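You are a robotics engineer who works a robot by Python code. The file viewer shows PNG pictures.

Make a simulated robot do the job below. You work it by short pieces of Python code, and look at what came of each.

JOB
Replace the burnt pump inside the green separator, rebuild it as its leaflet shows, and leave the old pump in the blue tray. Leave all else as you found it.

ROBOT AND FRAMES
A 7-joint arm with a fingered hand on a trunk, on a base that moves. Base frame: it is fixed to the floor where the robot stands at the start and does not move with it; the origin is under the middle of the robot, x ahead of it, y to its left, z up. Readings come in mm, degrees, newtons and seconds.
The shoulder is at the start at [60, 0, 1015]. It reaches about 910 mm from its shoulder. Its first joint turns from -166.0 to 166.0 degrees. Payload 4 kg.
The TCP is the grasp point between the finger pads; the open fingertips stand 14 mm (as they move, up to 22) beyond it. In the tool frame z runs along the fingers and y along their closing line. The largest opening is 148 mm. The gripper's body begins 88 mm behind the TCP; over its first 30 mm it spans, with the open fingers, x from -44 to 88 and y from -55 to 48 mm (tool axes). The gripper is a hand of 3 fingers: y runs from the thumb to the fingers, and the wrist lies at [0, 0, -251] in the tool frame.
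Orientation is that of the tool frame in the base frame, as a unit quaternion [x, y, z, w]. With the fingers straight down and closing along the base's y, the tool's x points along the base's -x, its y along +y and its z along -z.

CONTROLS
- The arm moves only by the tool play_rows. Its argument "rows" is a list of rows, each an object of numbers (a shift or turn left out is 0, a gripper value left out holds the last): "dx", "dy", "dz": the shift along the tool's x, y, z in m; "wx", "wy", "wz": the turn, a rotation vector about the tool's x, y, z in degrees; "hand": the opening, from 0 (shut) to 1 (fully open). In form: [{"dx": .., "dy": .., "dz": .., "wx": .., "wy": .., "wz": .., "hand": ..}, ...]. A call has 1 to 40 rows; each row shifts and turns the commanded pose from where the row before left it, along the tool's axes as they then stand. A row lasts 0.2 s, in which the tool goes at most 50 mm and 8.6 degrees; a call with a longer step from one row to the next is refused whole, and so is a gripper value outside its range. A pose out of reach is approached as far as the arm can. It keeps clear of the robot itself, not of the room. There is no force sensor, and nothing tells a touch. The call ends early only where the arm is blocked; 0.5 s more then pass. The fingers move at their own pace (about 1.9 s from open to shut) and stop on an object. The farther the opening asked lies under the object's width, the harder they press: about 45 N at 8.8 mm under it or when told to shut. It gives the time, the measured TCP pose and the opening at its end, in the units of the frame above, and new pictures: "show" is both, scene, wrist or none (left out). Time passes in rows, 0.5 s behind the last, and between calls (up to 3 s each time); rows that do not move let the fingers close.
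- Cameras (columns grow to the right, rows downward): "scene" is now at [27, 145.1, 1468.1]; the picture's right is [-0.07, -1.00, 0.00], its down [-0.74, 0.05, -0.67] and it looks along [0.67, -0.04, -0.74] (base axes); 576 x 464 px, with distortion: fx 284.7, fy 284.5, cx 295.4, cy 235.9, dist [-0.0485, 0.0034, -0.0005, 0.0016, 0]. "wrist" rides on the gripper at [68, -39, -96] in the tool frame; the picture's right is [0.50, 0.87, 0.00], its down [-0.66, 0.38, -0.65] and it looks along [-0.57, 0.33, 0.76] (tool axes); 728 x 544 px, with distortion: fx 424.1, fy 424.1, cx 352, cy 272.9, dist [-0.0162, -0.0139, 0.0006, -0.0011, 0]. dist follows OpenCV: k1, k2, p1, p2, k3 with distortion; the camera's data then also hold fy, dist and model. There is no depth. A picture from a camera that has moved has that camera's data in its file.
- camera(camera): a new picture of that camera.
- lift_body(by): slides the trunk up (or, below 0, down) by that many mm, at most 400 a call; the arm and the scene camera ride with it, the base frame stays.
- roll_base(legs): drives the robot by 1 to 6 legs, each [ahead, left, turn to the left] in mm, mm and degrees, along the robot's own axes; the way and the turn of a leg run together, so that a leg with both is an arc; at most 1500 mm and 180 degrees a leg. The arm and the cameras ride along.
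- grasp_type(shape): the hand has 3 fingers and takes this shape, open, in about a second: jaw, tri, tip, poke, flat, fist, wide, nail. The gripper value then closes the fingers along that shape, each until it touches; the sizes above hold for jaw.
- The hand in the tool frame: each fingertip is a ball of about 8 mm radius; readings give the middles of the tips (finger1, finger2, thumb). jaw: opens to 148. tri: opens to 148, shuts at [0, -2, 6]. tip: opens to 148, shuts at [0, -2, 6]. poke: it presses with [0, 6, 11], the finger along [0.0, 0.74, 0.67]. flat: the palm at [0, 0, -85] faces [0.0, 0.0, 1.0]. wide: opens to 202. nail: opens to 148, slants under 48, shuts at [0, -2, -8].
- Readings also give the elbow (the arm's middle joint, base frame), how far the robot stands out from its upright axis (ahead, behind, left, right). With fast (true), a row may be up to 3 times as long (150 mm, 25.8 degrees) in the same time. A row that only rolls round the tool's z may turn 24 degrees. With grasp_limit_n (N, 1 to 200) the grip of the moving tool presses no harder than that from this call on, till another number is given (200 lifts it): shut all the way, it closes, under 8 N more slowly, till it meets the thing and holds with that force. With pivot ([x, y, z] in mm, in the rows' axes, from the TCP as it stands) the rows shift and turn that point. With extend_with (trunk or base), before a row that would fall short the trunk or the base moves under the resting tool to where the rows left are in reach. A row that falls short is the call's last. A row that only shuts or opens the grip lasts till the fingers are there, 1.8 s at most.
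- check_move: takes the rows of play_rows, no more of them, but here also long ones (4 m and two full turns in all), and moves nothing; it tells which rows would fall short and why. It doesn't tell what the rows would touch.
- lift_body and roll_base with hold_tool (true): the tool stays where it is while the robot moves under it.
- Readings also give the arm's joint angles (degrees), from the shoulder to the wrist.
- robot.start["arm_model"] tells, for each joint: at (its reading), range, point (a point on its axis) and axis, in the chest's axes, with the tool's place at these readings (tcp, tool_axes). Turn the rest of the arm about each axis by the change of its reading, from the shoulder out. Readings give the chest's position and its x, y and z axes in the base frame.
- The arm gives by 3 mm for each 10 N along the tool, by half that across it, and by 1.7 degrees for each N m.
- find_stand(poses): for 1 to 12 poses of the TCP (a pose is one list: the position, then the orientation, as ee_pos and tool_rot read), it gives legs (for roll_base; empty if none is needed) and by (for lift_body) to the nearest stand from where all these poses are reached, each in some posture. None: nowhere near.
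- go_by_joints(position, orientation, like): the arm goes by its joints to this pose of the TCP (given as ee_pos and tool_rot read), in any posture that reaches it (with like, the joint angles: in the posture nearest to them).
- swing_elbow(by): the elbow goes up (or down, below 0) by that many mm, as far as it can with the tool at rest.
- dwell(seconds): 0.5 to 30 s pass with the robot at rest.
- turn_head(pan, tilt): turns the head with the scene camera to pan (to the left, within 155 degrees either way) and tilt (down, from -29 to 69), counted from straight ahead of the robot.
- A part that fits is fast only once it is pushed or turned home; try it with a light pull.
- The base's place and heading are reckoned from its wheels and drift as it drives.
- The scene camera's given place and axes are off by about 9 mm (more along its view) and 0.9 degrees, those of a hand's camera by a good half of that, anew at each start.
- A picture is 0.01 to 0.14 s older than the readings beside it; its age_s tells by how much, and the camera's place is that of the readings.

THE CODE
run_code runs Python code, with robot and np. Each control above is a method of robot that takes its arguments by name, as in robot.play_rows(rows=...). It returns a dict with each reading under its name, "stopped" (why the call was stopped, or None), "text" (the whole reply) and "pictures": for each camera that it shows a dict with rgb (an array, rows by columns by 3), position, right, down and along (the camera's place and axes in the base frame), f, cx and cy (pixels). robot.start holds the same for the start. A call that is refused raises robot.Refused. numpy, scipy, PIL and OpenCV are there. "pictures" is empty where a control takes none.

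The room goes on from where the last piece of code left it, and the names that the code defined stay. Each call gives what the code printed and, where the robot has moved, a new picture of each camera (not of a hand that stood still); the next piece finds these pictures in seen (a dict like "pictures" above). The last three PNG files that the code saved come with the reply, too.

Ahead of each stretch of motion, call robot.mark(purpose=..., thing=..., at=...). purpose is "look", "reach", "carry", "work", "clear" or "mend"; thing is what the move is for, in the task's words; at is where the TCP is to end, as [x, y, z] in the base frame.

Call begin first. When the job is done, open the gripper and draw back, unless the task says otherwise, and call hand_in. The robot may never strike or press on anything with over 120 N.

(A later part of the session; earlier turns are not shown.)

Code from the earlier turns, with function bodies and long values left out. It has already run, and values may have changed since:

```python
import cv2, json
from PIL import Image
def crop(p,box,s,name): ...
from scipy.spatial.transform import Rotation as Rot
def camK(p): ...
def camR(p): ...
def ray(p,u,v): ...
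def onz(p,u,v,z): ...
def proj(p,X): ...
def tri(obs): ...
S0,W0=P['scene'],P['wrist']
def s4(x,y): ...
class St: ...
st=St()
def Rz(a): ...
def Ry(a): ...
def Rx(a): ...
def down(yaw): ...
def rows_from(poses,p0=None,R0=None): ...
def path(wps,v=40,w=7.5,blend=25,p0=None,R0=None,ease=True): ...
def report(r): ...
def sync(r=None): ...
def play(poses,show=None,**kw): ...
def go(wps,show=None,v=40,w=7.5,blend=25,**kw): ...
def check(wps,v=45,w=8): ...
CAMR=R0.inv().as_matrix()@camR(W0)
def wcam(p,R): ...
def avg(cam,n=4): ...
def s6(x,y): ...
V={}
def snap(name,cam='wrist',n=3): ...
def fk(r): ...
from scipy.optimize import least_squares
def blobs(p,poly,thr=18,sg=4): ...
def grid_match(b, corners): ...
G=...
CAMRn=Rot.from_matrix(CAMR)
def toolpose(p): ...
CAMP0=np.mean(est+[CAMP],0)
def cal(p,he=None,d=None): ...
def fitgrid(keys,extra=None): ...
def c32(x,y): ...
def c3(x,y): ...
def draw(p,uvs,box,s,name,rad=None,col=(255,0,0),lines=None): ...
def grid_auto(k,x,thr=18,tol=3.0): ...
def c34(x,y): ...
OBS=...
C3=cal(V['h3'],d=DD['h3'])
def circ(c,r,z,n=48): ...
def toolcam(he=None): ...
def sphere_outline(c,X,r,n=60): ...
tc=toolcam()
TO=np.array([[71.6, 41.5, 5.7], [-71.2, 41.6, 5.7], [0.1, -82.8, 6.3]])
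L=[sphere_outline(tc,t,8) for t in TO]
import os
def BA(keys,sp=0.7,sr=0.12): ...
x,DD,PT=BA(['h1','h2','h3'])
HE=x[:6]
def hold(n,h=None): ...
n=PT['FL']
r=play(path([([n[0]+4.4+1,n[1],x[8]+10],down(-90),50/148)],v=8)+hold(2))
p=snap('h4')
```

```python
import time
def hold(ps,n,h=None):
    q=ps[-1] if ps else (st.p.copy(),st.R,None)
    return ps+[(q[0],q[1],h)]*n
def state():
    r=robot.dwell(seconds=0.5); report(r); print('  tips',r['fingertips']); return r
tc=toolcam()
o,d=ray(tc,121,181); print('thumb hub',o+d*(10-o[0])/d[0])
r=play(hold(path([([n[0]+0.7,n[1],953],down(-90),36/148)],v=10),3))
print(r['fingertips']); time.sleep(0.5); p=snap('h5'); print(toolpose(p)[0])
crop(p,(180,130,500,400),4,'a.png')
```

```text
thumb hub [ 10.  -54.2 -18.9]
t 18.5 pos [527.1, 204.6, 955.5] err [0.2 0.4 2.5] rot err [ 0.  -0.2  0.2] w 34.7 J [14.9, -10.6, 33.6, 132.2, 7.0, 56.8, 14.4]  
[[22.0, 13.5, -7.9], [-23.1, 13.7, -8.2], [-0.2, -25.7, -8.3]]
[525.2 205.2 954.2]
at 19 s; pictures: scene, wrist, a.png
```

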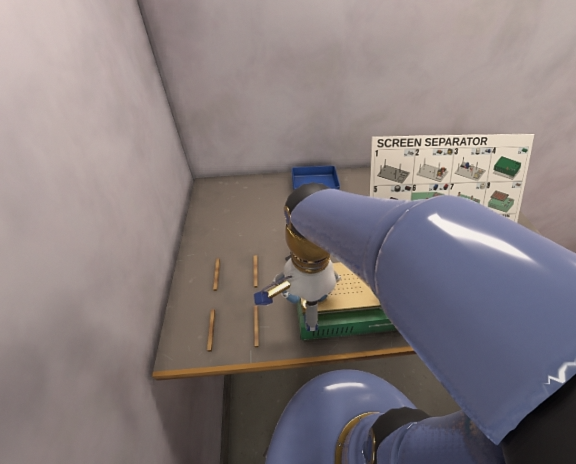

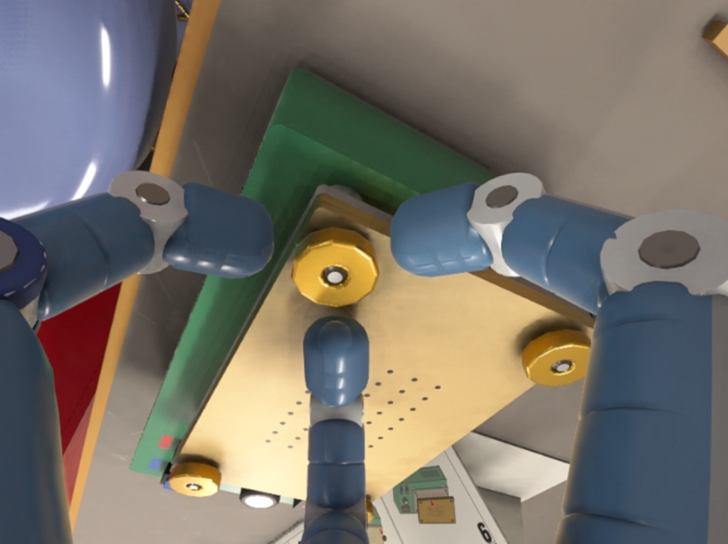

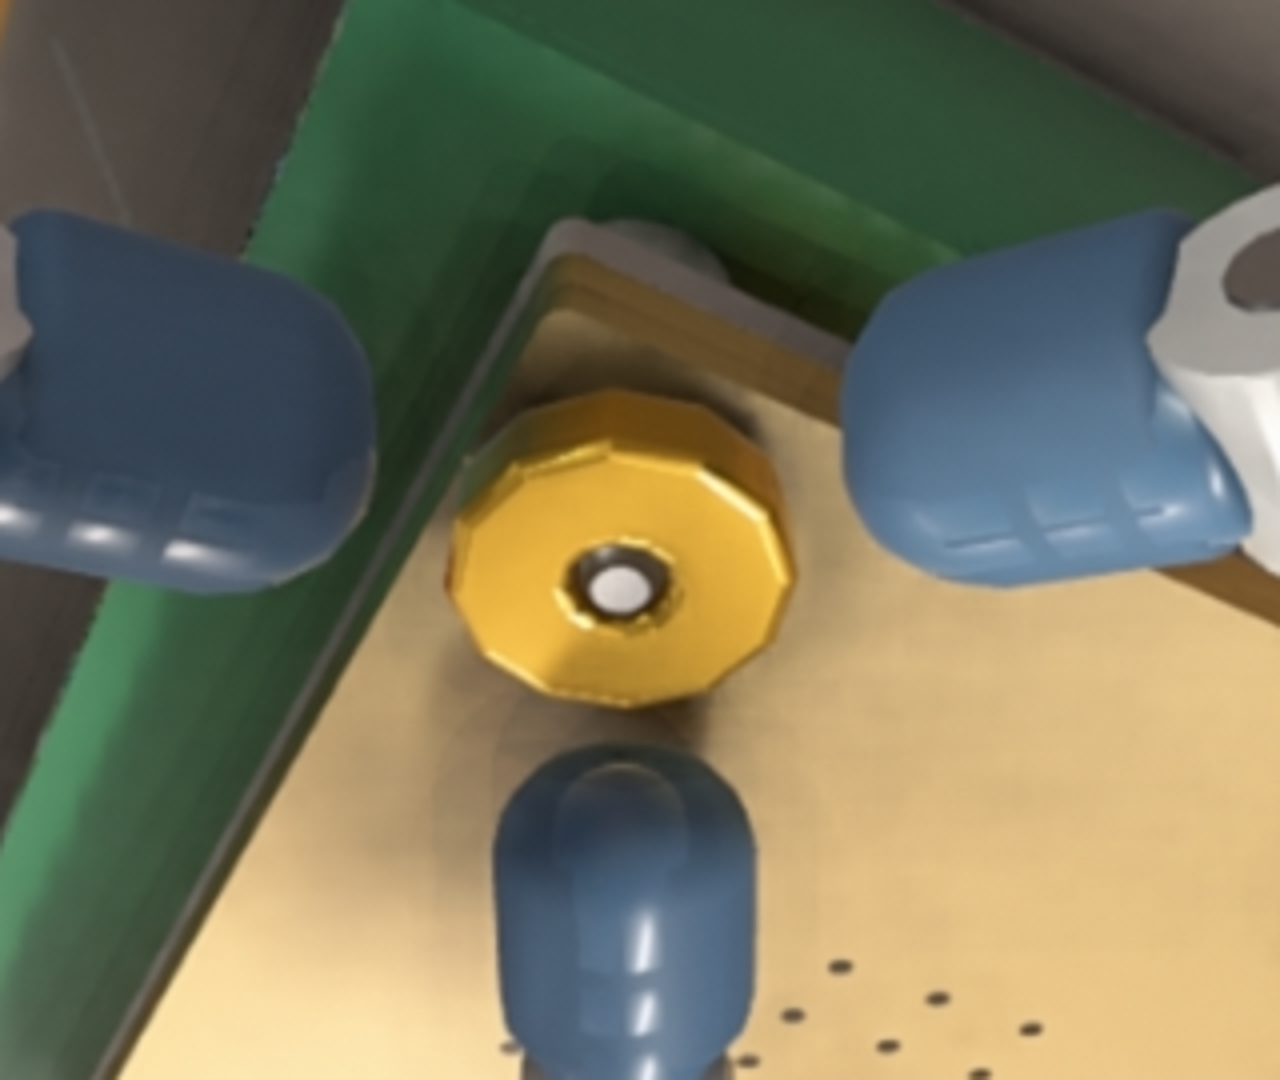

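```python
newC=np.array([68.2,-38.9,-96.1]); HE[:3]+=CAMP0-newC; x[:6]=HE; CAMP0=newC
G['h4']=grid_auto('h4',x); G['h5']=grid_auto('h5',x)
def c4(x,y): return (180+x/4-0.375,130+y/4-0.375)
OBS['FL'].update(h4=c34(693,299),h5=c4(619,590)); OBS['FR']['h4']=c34(264,1041); OBS['BL']={'h2':c32(1104,657),'h4':c34(1357,604),'h5':(562.5,367)}
def BA(keys,sp=0.7,sr=0.12):
    names=list(OBS); X0=[tri([(cal(V[k]),*q) for k,q in OBS[n].items() if k in keys])[0] for n in names]; nk=len(keys)
    def res(z):
        he=z[:6]; c=z[6:9]; yaw,a,b=z[9:12]; out=[he[:3]/3.5,he[3:]/0.5,[(he[:3]@CAMR[:,0]-3.9)/0.6,(he[:3]@CAMR[:,1]-0.65)/1.2]]; cams={}
        for n,k in enumerate(keys):
            d=z[12+6*n:18+6*n]; cams[k]=cal(V[k],he,d); out+=[d[:3]/sp,d[3:]/sr]
            if k in G:
                ij=np.array(list(G[k].keys())); uv=np.array(list(G[k].values()))
                X=c+Rz(yaw).apply(np.c_[(ij[:,0]-2)*a,(ij[:,1]-4)*b,0*ij[:,0]]); out.append(((proj(cams[k],X)-uv)/0.12).ravel())
        for m,n in enumerate(names):
            for k,q in OBS[n].items():
                if k in cams: out.append((proj(cams[k],z[12+6*nk+3*m:15+6*nk+3*m])[0]-q)/0.4)
        return np.concatenate(out)
    s=least_squares(res,np.r_[x[:12],np.zeros(6*nk),np.ravel(X0)]); sd=np.sqrt(np.diag(np.linalg.inv(s.jac.T@s.jac)))
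    with np.printoptions(precision=2): print(s.x[:12],'\n',sd[:12],'\n',s.x[12:12+6*nk].reshape(-1,6),np.sqrt(np.mean(s.fun**2)))
    PT={n:s.x[12+6*nk+3*m:15+6*nk+3*m] for m,n in enumerate(names)}; print(PT)
    return s.x[:12],{k:s.x[12+6*n:18+6*n] for n,k in enumerate(keys)},PT
x,DD,PT=BA(['h1','h2','h3','h4','h5']); HE=x[:6]
print('tool now',toolpose(V['h5'])[0]+DD['h5'][:3], 'cmd',st.p)
print(toolpose(robot.camera(camera='wrist')['pictures']['wrist'])[0])
```

```text
h4 off [-1.3 -0.4] 27
h5 off [-0.   4.2] 22
[  0.6    4.12   0.61  -0.02   0.4   -0.24 573.62 128.59 950.49   2.19
  11.21   9.02] 
 [1.45 0.94 2.2  0.06 0.06 0.29 1.17 0.96 2.01 0.3  0.06 0.04] 
 [[-0.04  0.2   0.5   0.02 -0.02 -0.08]
 [-1.39  0.85 -0.83 -0.04 -0.07 -0.04]
 [ 0.24 -0.33  0.44 -0.   -0.    0.04]
 [ 0.98 -0.66  0.57 -0.01 -0.    0.13]
 [ 0.21 -0.06 -0.68  0.06  0.11 -0.04]] 0.44370783824137255
{'FL': array([526.6, 204. , 960.7]), 'FR': array([532.5,  49.7, 960.4]), 'BR': array([620.5,  53.4, 960.7]), 'nip1': array([730.6, 178.4, 898. ]), 'nip2': array([746.7, 187.9, 897.5]), 'knob': array([584.7,  -2.6, 938.5]), 'BL': array([614.3, 207.5, 960.9])}
tool now [526.2 204.5 954.2] cmd [526.9 204.2 953. ]
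[526.  204.6 954.9]
at 19 s; pictures: none, as the robot has not moved
```

```python
def tp():
    time.sleep(0.3); p=robot.camera(camera='wrist')['pictures']['wrist']; a,b=toolpose(p); print('  cam-tool',a,'cmd',st.p,'rot err',(b*st.R.inv()).as_rotvec(degrees=True)); return a,b
r=play(hold(path([([527.1,203.9,948.5],down(-90),None)],v=2.5),1))
print(r['fingertips']); tp(); p=snap('h6')
crop(p,(180,130,500,400),4,'a.png')
```

```text
t 19.6 pos [527.1, 205.4, 949.7] err [0.  1.5 1.2] rot err [ 0.  -0.2 -0. ] w 34.7 J [14.9, -10.2, 33.7, 132.8, 6.8, 55.7, 14.5]  
[[22.0, 13.5, -7.9], [-23.1, 13.7, -8.2], [-0.2, -25.7, -8.3]]
  cam-tool [525.9 203.7 949.9] cmd [527.1 203.9 948.5] rot err [ 0.1 -0.1  0.1]
at 20 s; pictures: scene, wrist, a.png
```

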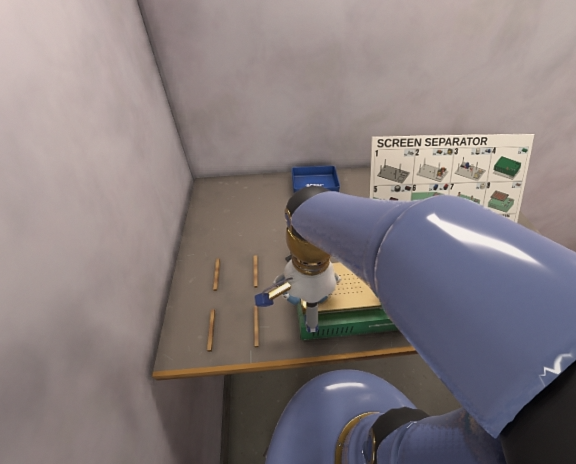

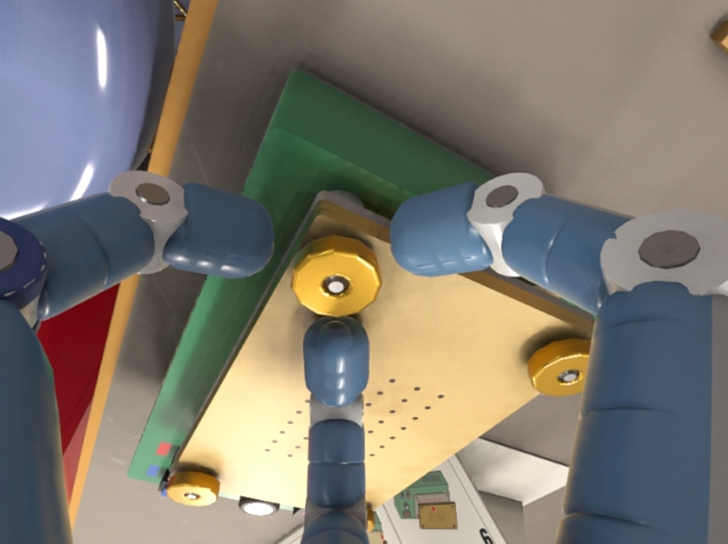

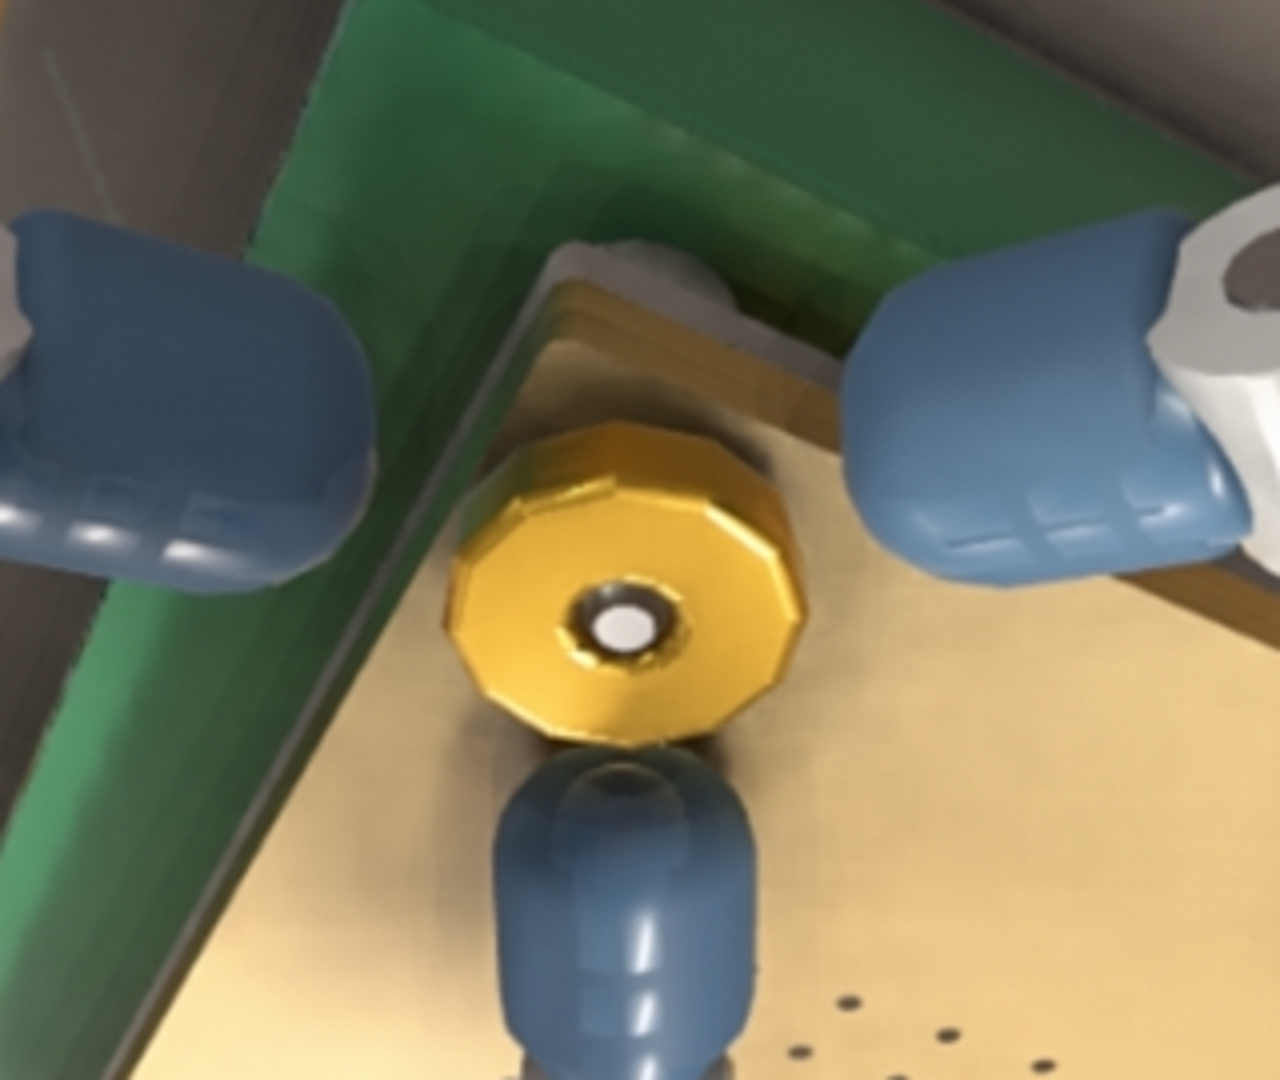

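```python
r=play(hold(path([([527.1,203.9,946],down(-90),None)],v=2.5),1))
print(r['fingertips']); tp(); p=snap('h7')
crop(p,(180,130,500,400),4,'a.png')
```

```text
t 20.1 pos [526.5, 203.3, 947.0] err [-0.6 -0.6  1. ] rot err [ 0.  -0.2 -0. ] w 35.1 J [14.9, -9.9, 33.9, 133.1, 6.6, 55.2, 14.8]  
[[22.0, 13.5, -7.9], [-23.1, 13.7, -8.2], [-0.2, -25.7, -8.3]]
  cam-tool [526.1 204.1 946.4] cmd [527.1 203.9 946. ] rot err [-0.1 -0.1  0.1]
at 20 s; pictures: scene, wrist, a.png
```

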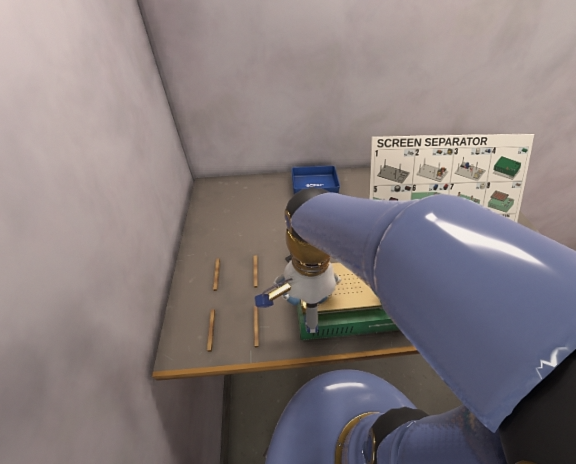

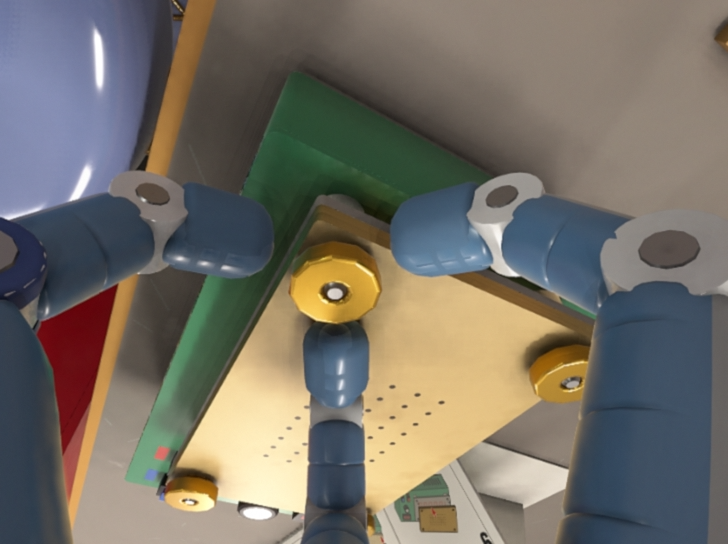

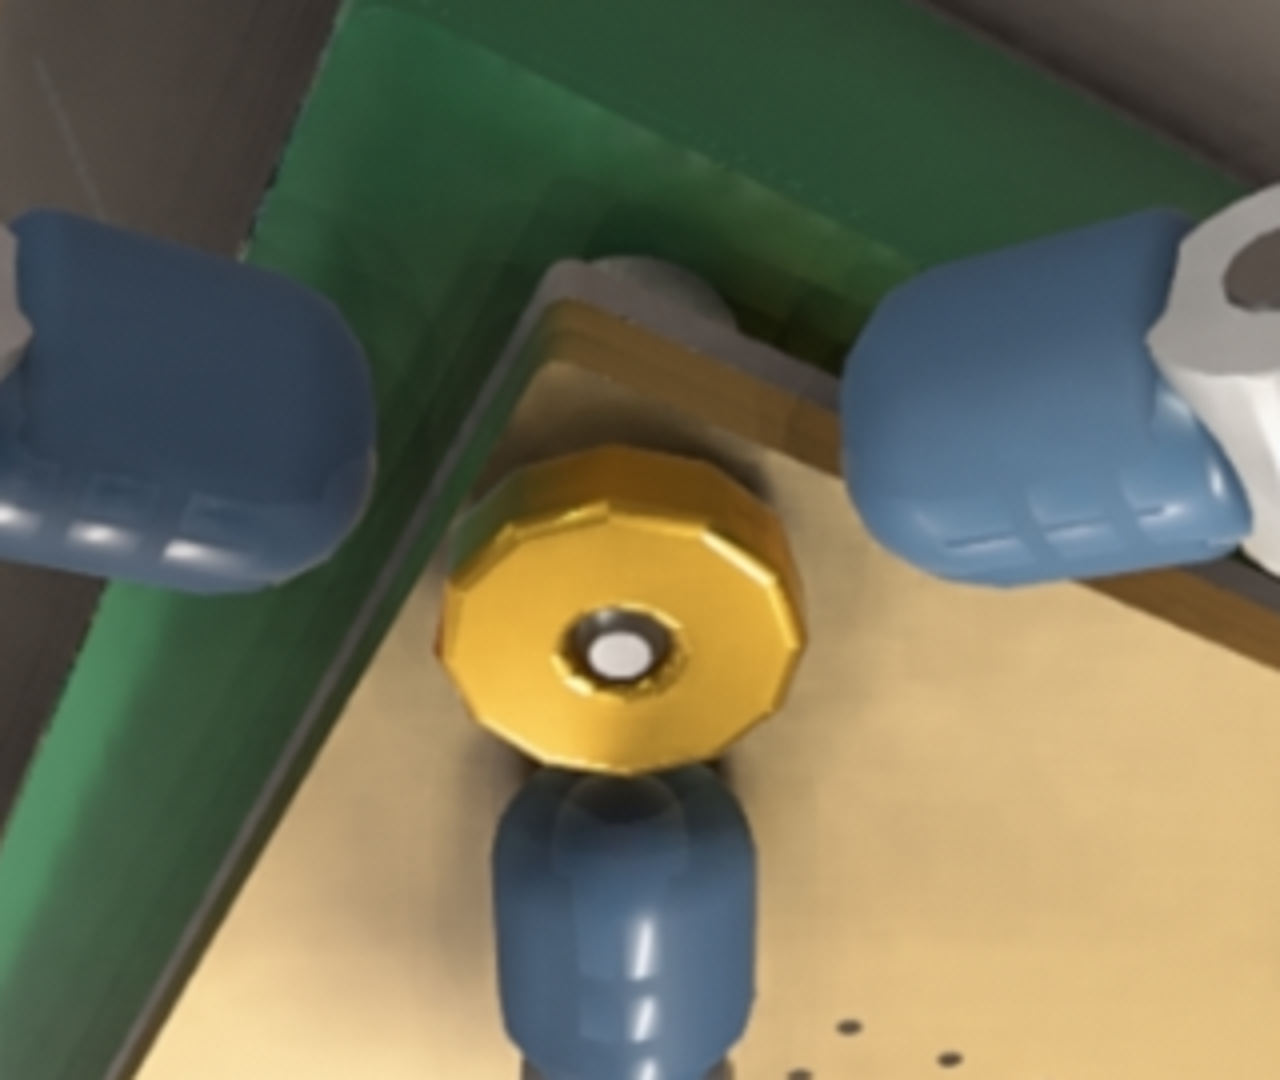

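```python
robot.mark(purpose='work',thing='front left nut (grip and pull off its post)',at=[527,204,970])
r=play(hold([],1,0.0),grasp_limit_n=15); print(r['fingertips']); tp(); pa=snap('g1')
r=play(path([([527.1,203.9,952],down(-90),None)],v=2)); print(r['fingertips']); tp(); pb=snap('g2')
def pair(a,b,box=(220,150,460,390),s=3,name='a.png'):
    Image.fromarray(np.hstack([np.array(Image.fromarray(p['rgb']).crop(box).resize((int((box[2]-box[0])*s),int((box[3]-box[1])*s)),Image.BICUBIC)) for p in(a,b)])).save(name)
pair(pa,pb)
```

```text
t 21.4 pos [525.8, 205.2, 947.8] err [-1.3  1.3  1.8] rot err [0.1 0.1 0.2] w 18.2 J [14.8, -9.8, 33.9, 133.0, 6.7, 55.3, 14.9]  
[[17.9, 9.9, -8.3], [-14.3, 8.7, -8.7], [-0.3, -13.2, -8.6]]
  cam-tool [526.  205.7 947.1] cmd [527.1 203.9 946. ] rot err [ 0.  -0.1  0.1]
t 22.6 pos [526.9, 204.0, 949.7] err [-0.2  0.1 -2.3] rot err [-0.1 -0.1  0.2] w 13.6 J [14.8, -10.2, 33.6, 132.9, 6.7, 55.9, 14.5]  
[[15.7, 8.1, -8.7], [-13.0, 8.0, -9.4], [0.4, -12.2, -9.1]]
  cam-tool [526.  203.7 949.5] cmd [527.1 203.9 952. ] rot err [-0.   0.1  0.1]
at 23 s; pictures: scene, wrist, a.png
```

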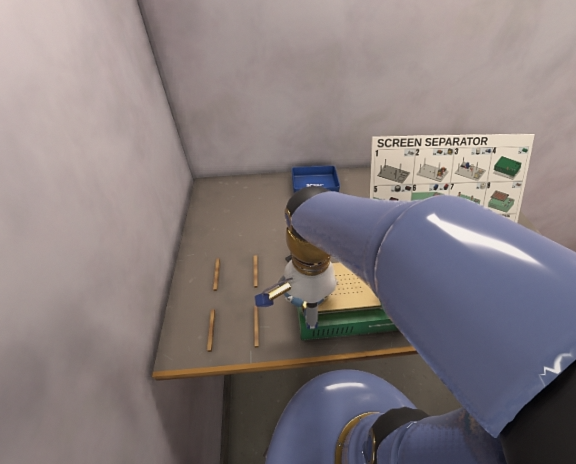

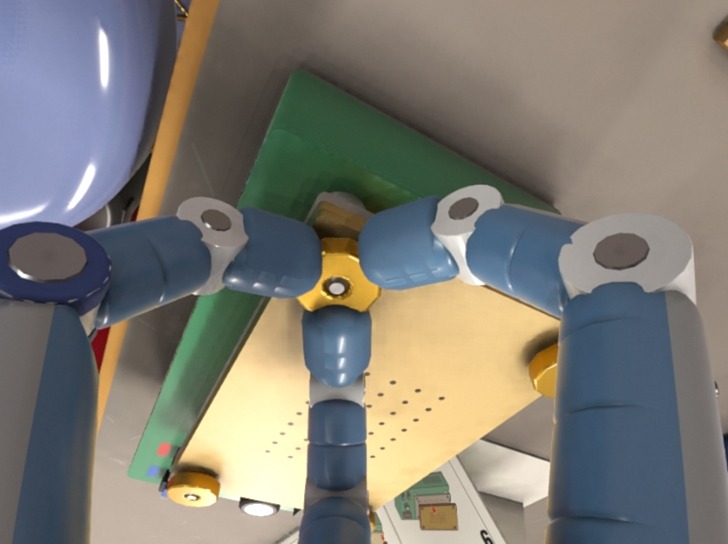

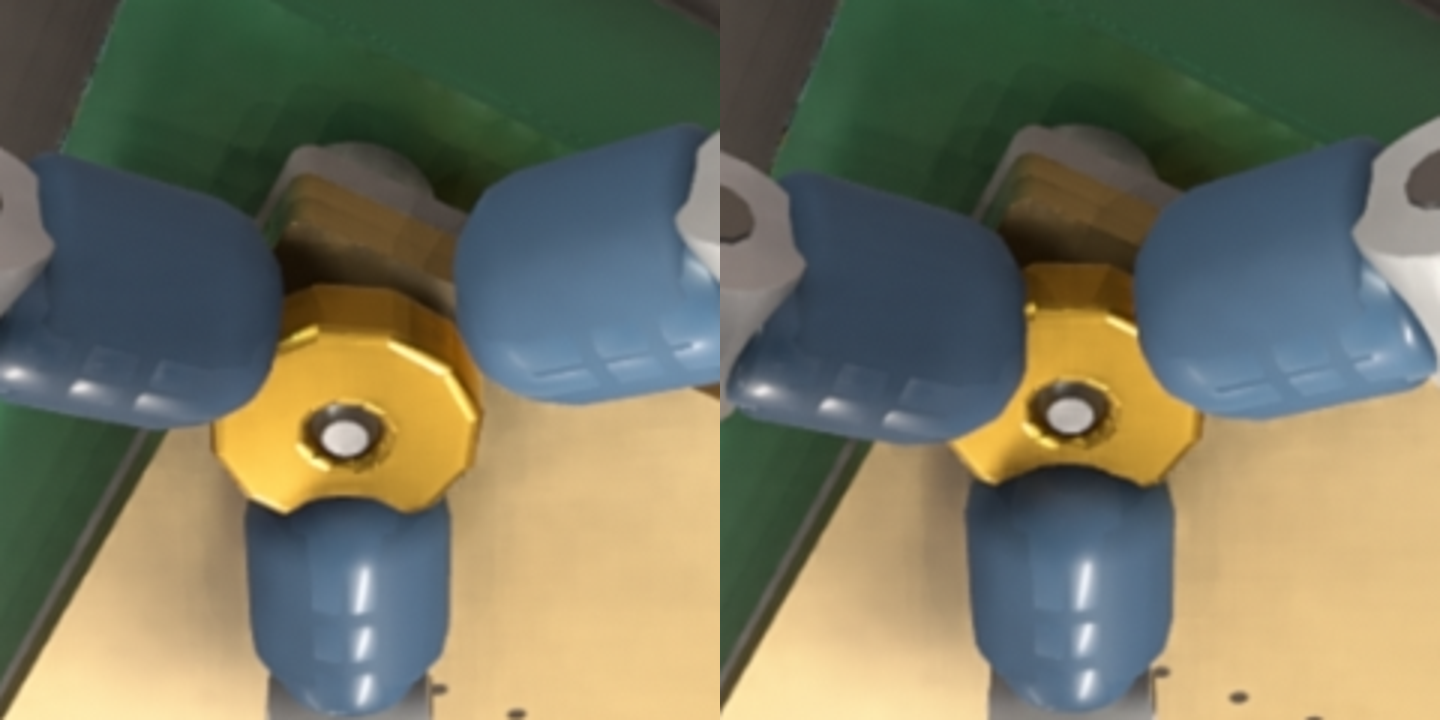

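```python
r=play(path([([527.1,203.9,955.5],down(-90),None)],v=1.8)); print(r['fingertips']); tp(); pc=snap('g3')
pair(pb,pc)
```

```text
t 23.3 pos [526.6, 203.7, 952.1] err [-0.5 -0.2 -3.4] rot err [0.  0.  0.2] w 13.7 J [14.8, -10.3, 33.5, 132.4, 6.7, 56.3, 14.4]  
[[15.7, 8.1, -8.7], [-14.1, 7.8, -8.7], [-0.6, -13.2, -8.1]]
  cam-tool [527.  204.9 951.7] cmd [527.1 203.9 955.5] rot err [-0.  -0.   0.2]
at 23 s; pictures: scene, wrist, a.png
```

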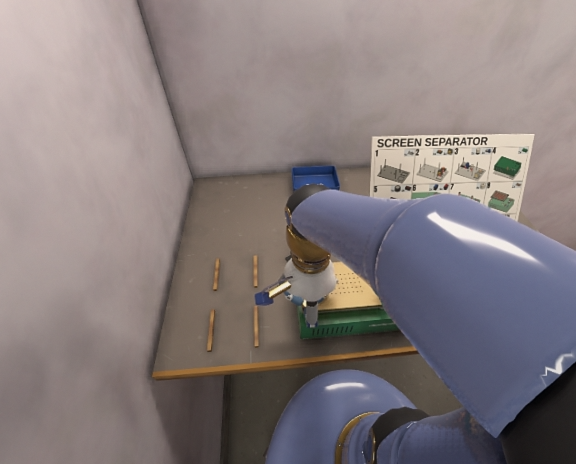

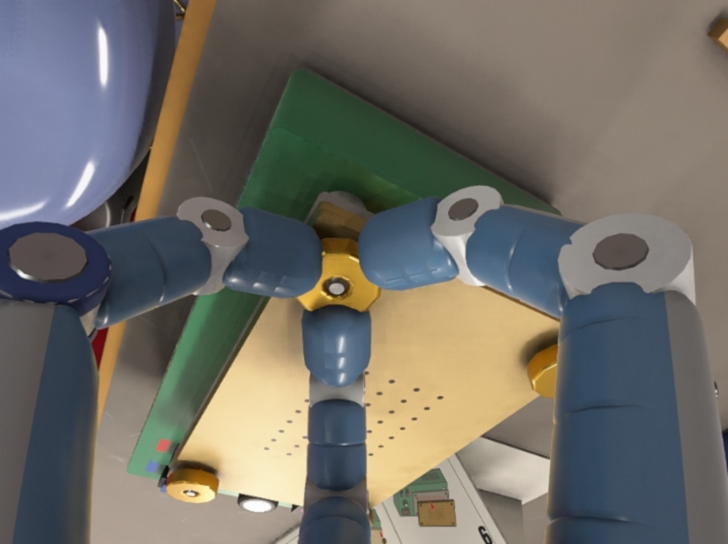

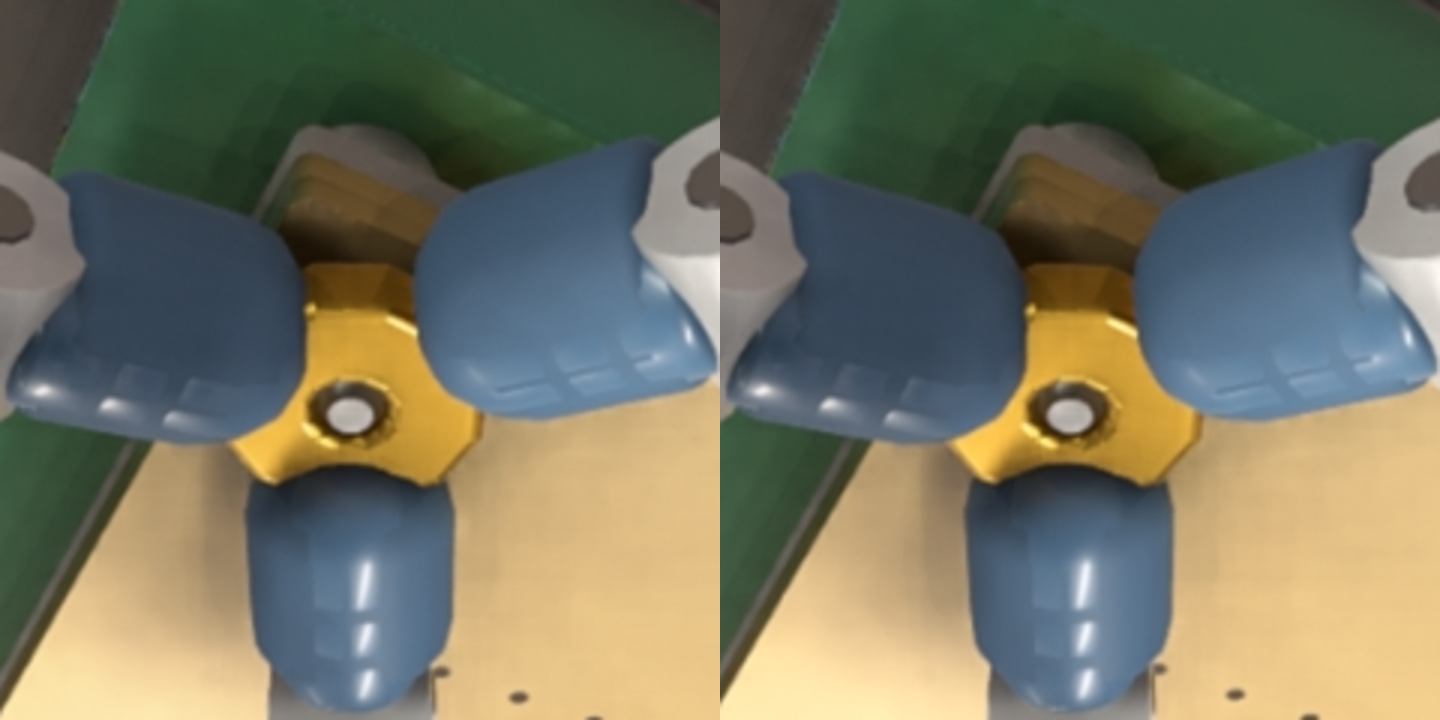

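```python
tc=toolcam()
def c3p(x,y): return (220+x/3-0.333,150+y/3-0.333)
for nm,q,zt_ in(('g1',c3p(344,438),947.3-960.7),('g2',c3p(350,415),950-960.7),('h7',c4(620,654),946.8-960.7)):
    o,d=ray(tc,*q); print(nm,o+d*(zt_-o[2])/d[2])
robot.mark(purpose='work',thing='front left nut (unscrew)',at=[527,204,948])
r=play(path([([527.1,203.9,947.5],down(-90),None)],v=4)+[(np.array([527.1,203.9,947.5]),down(-90+a),None) for a in(5,12,20,28,33)]); print(r['fingertips']); tp(); pd=snap('g4')
pair(pc,pd)
```

```text
g1 [ -0.9   0.8 -13.4]
g2 [ -0.4   1.1 -10.7]
h7 [  0.3   0.2 -13.9]
t 25.2 pos [527.2, 204.2, 948.4] err [0.1 0.3 0.9] rot err [ 0.  -0.2  0.3] w 13.8 J [9.8, -9.3, 29.4, 132.9, 5.4, 55.3, -16.9]  
[[13.5, 8.0, -10.3], [-13.5, 7.0, -9.6], [-0.4, -12.2, -9.6]]
  cam-tool [527.  204.4 948.7] cmd [527.1 203.9 947.5] rot err [-0.1 -0.2  0.1]
at 25 s; pictures: scene, wrist, a.png
```

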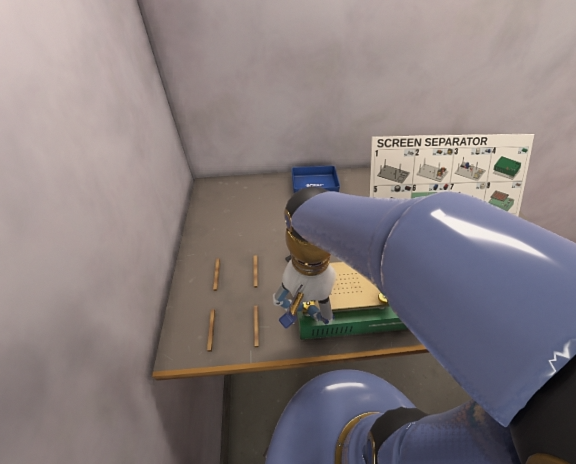

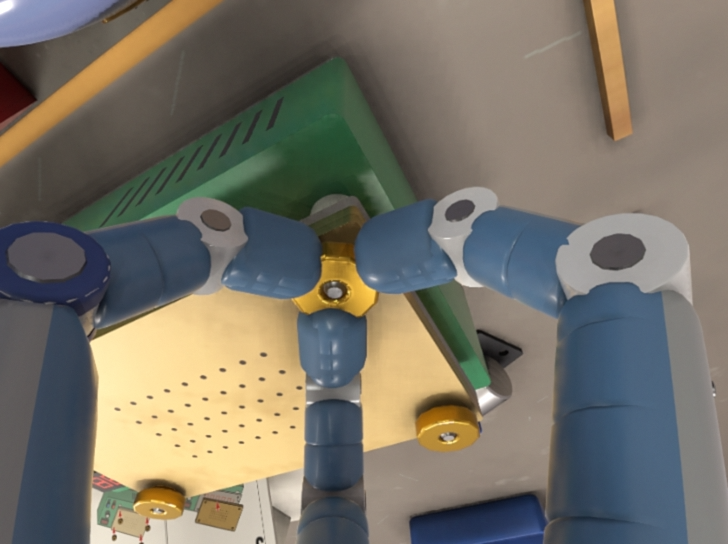

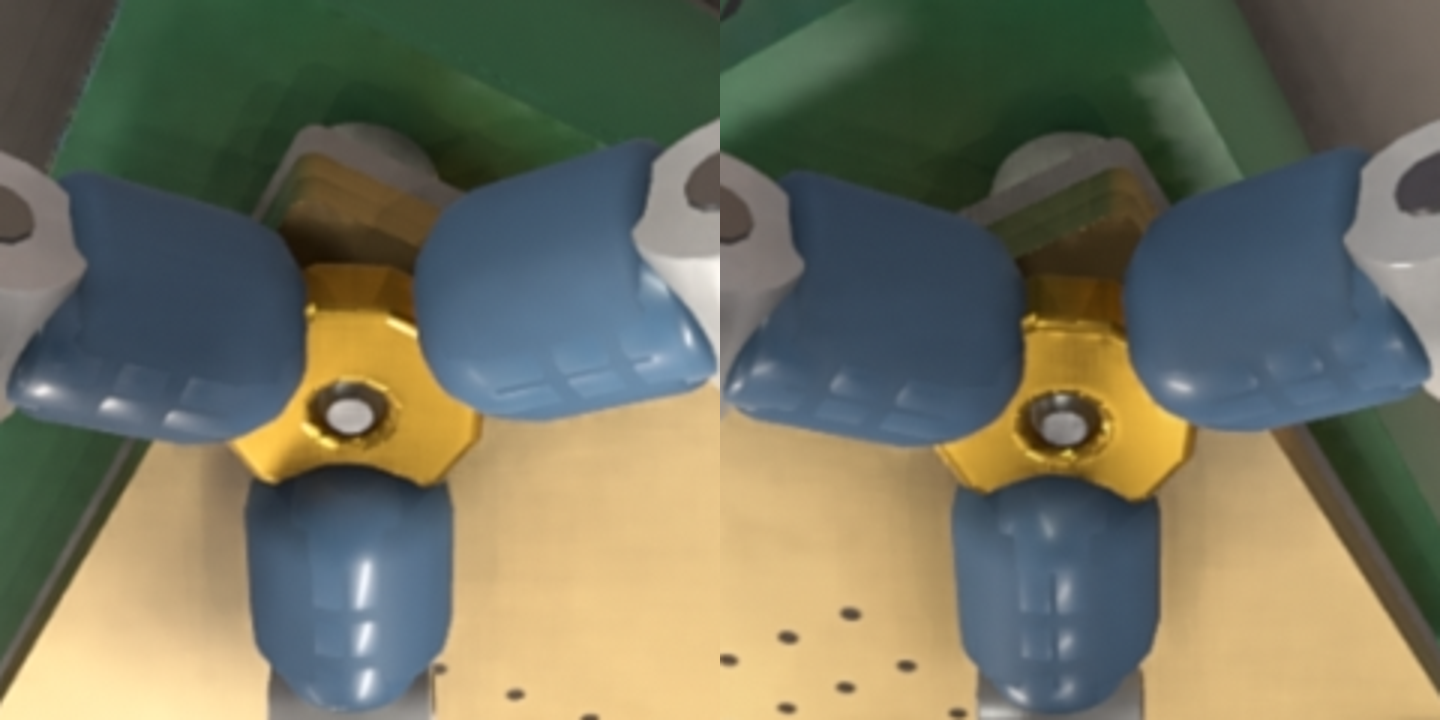

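```python
r=play([(np.array([527.1,203.9,947.7]),down(-57+a),None) for a in(8,22,37,45)]); print(r['fingertips']); tp(); pe=snap('g5')
pair(pd,pe,box=(285,230,385,330),s=7)
```

```text
t 26.3 pos [528.2, 202.4, 948.6] err [ 1.1 -1.5  0.9] rot err [ 0.2 -0.1  0.2] w 14.9 J [3.7, -8.9, 23.6, 132.9, 4.4, 55.1, -61.0]  
[[14.1, 7.3, -10.1], [-14.7, 6.5, -9.7], [0.2, -13.0, -8.7]]
  cam-tool [528.6 204.5 947.8] cmd [527.1 203.9 947.7] rot err [ 0.2 -0.   0.2]
at 26 s; pictures: scene, wrist, a.png
```

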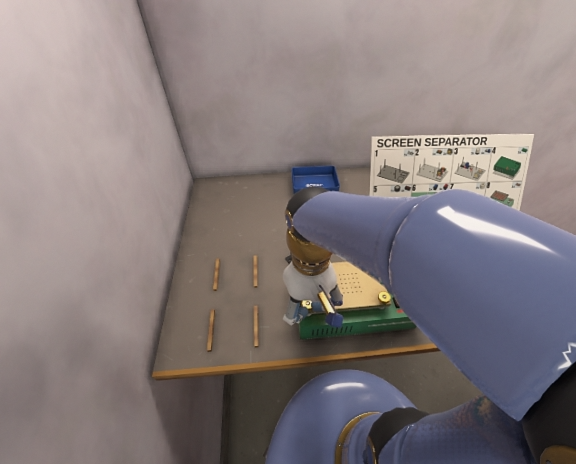

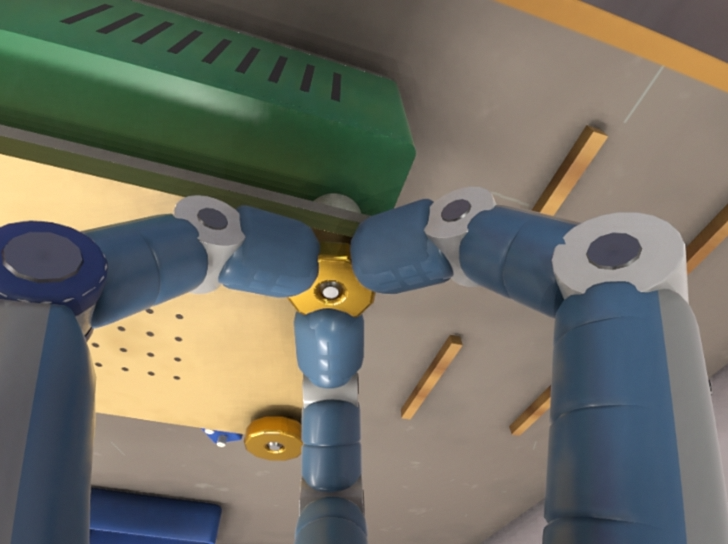

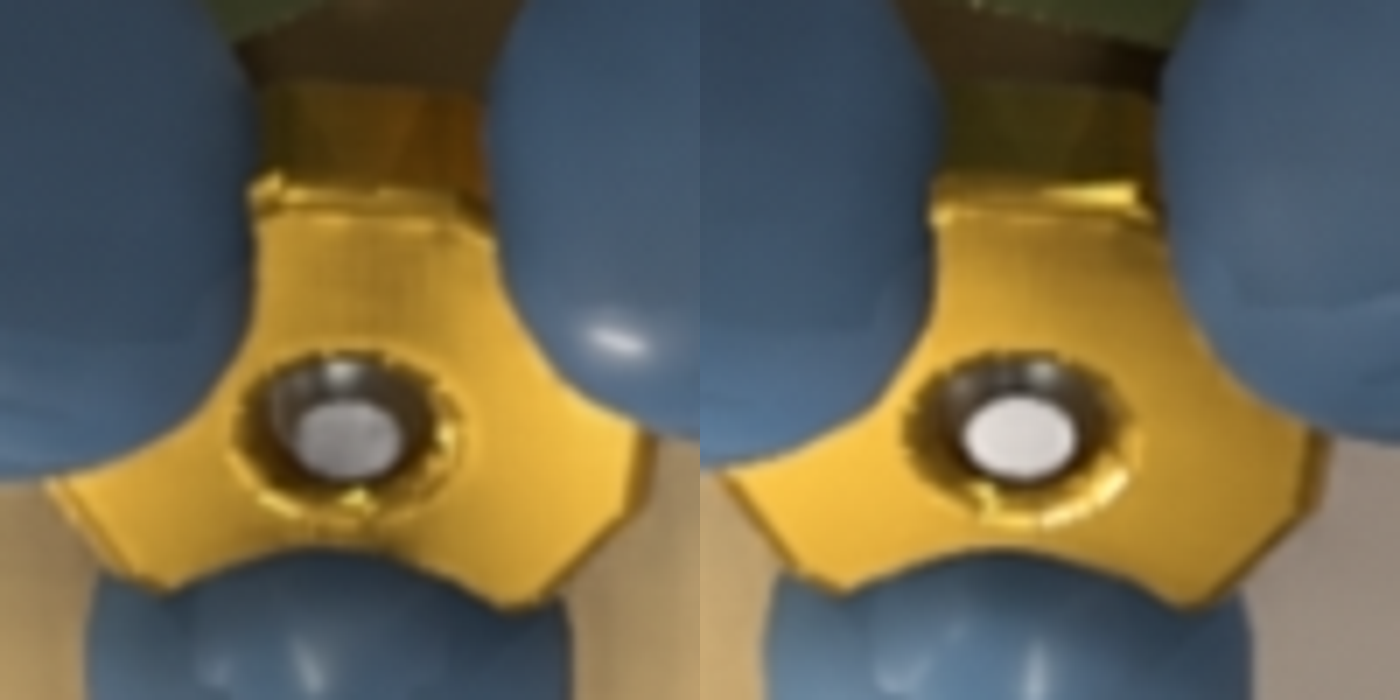

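```python
r=play([(np.array([527.3,203.9,z]),down(-12),0.0) for z in(947.7,949,950.5,952)],grasp_limit_n=8); print(r['fingertips']); tp(); pf=snap('g6')
pair(pe,pf,box=(260,180,410,330),s=4.6)
```

```text
t 27.3 pos [528.0, 203.6, 949.6] err [ 0.7 -0.3 -2.4] rot err [ 0.1 -0.1  0.1] w 13.8 J [3.7, -9.1, 23.6, 132.7, 4.4, 55.6, -60.9]  
[[14.8, 6.4, -8.7], [-15.4, 7.5, -8.5], [0.1, -13.9, -7.7]]
  cam-tool [527.7 203.5 950.2] cmd [527.3 203.9 952. ] rot err [ 0.1 -0.1  0.1]
at 27 s; pictures: scene, wrist, a.png
```

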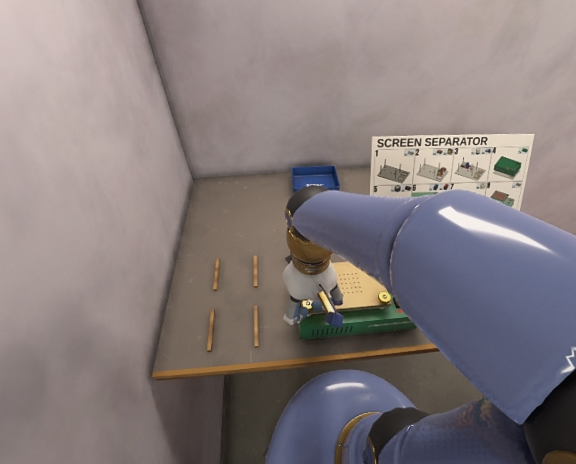

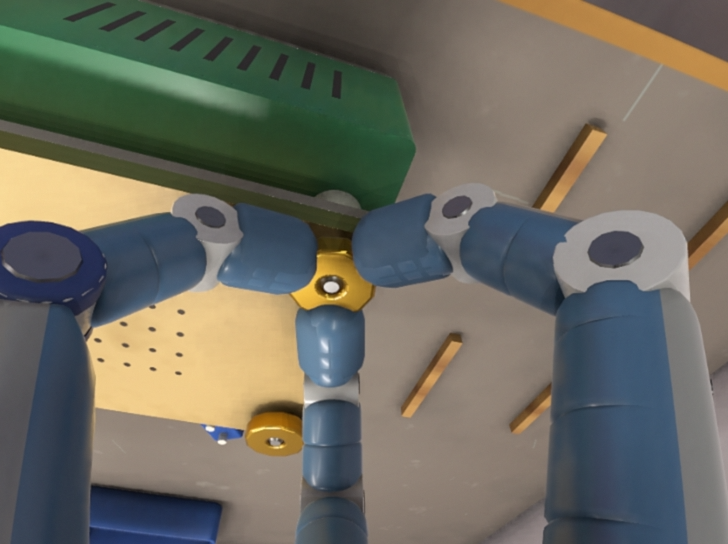

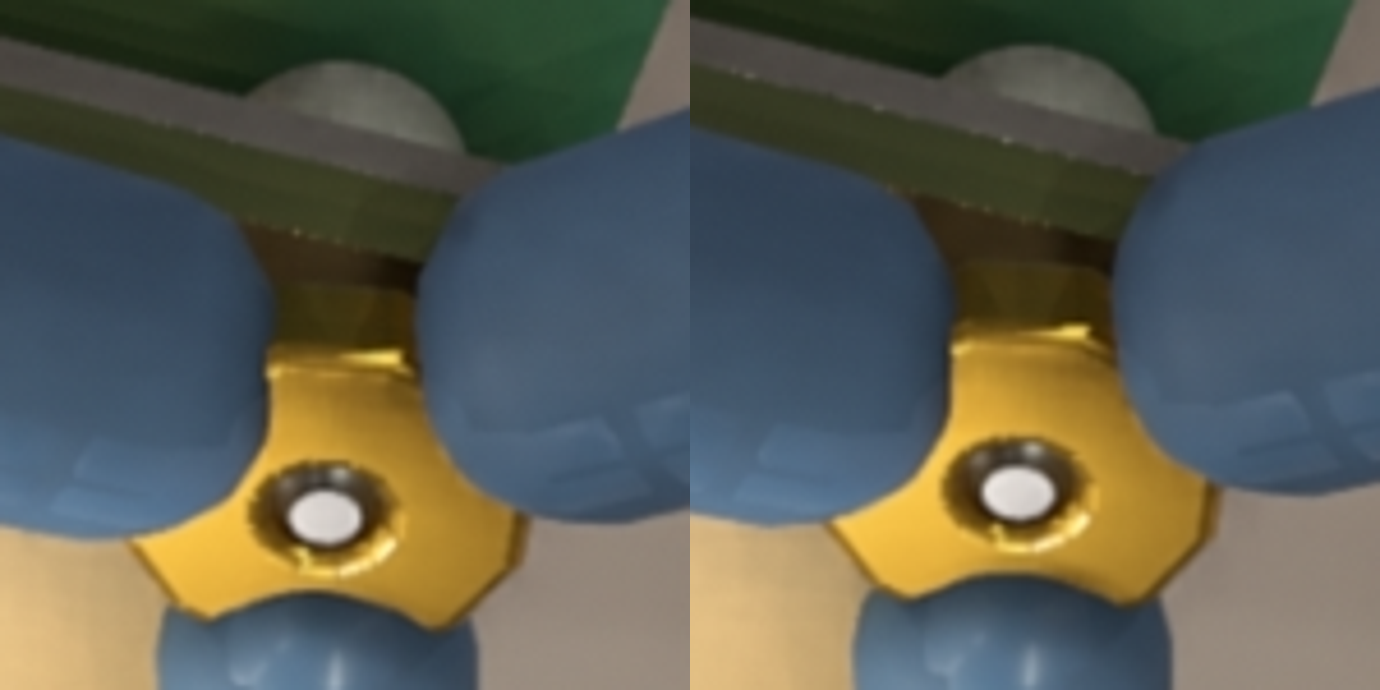

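```python
def turn(c,y0,y1,z0,z1,h=None,step=20):
    n=int(np.ceil(abs(y1-y0)/step))+1; sp=np.ones(n); sp[0]=sp[-1]=0.5; s=np.cumsum(sp)/sp.sum()
    return [(np.array([c[0],c[1],z0+(z1-z0)*t]),down(y0+(y1-y0)*t),h) for t in s]
r=play(turn([527.3,203.9],-12,92,949,949.3)); print(r['fingertips']); tp(); pg=snap('g7')
pair(pf,pg,box=(260,180,410,330),s=4.6)
```

```text
Traceback (most recent call last):
  File "code28", line 5, in <module>
    r=play(turn([527.3,203.9],-12,92,949,949.3)); print(r['fingertips']); tp(); pg=snap('g7')
  File "code4", line 57, in play
    r=robot.play_rows(**a); st.p=np.array(ch[-1][0],float); st.R=ch[-1][1]; report(r)
Refused: row 1 steps farther than a row can; nothing moved
at 27 s; pictures: scene, wrist
```

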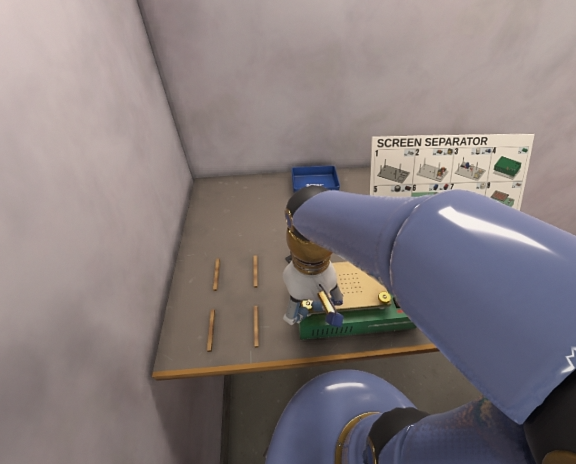

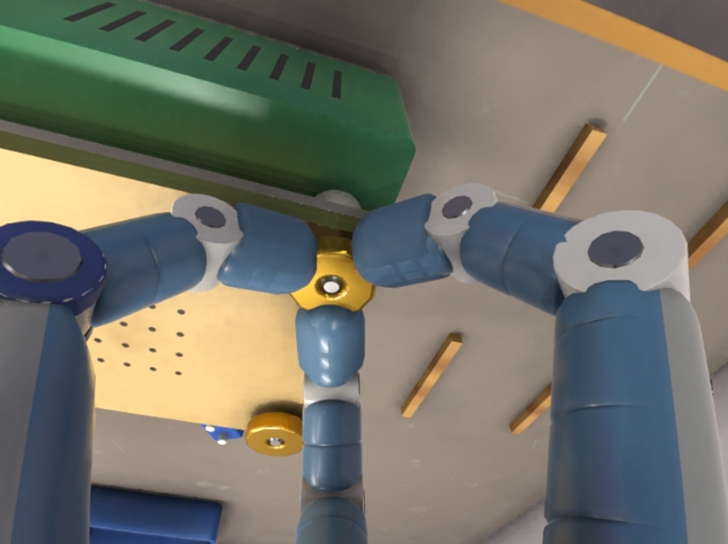

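```python
def turn(c,y0,y1,z0,z1=None,h=None,step=22):
    z1=z0 if z1 is None else z1; sg=np.sign(y1-y0); D=abs(y1-y0)-16; n=max(1,int(np.ceil(D/step)))
    out=[(np.array([c[0],c[1],z0]),down(y0+sg*8),h)]
    out+=[(np.array([c[0],c[1],z0]),down(y0+sg*(8+D*(i+1)/n)),h) for i in range(n)]
    return out+[(np.array([c[0],c[1],z1]),down(y1),h)]
r=play(turn([527.3,203.9],-12,92,949,949.3)); print(r['fingertips']); tp(); pg=snap('g7')
pair(pf,pg,box=(260,180,410,330),s=4.6)
```

```text
t 28.8 pos [530.0, 204.5, 949.0] err [ 2.7  0.6 -0.3] rot err [ 0.2 -0.1  0.1] w 15.1 J [-8.7, -8.2, 12.0, 132.6, 2.3, 55.4, -162.9]  
[[16.3, 6.1, -9.2], [-14.5, 6.1, -8.8], [0.1, -13.9, -7.7]]
  cam-tool [529.  204.4 949.8] cmd [527.3 203.9 949.3] rot err [ 0.2 -0.   0.2]
at 29 s; pictures: scene, wrist, a.png
```

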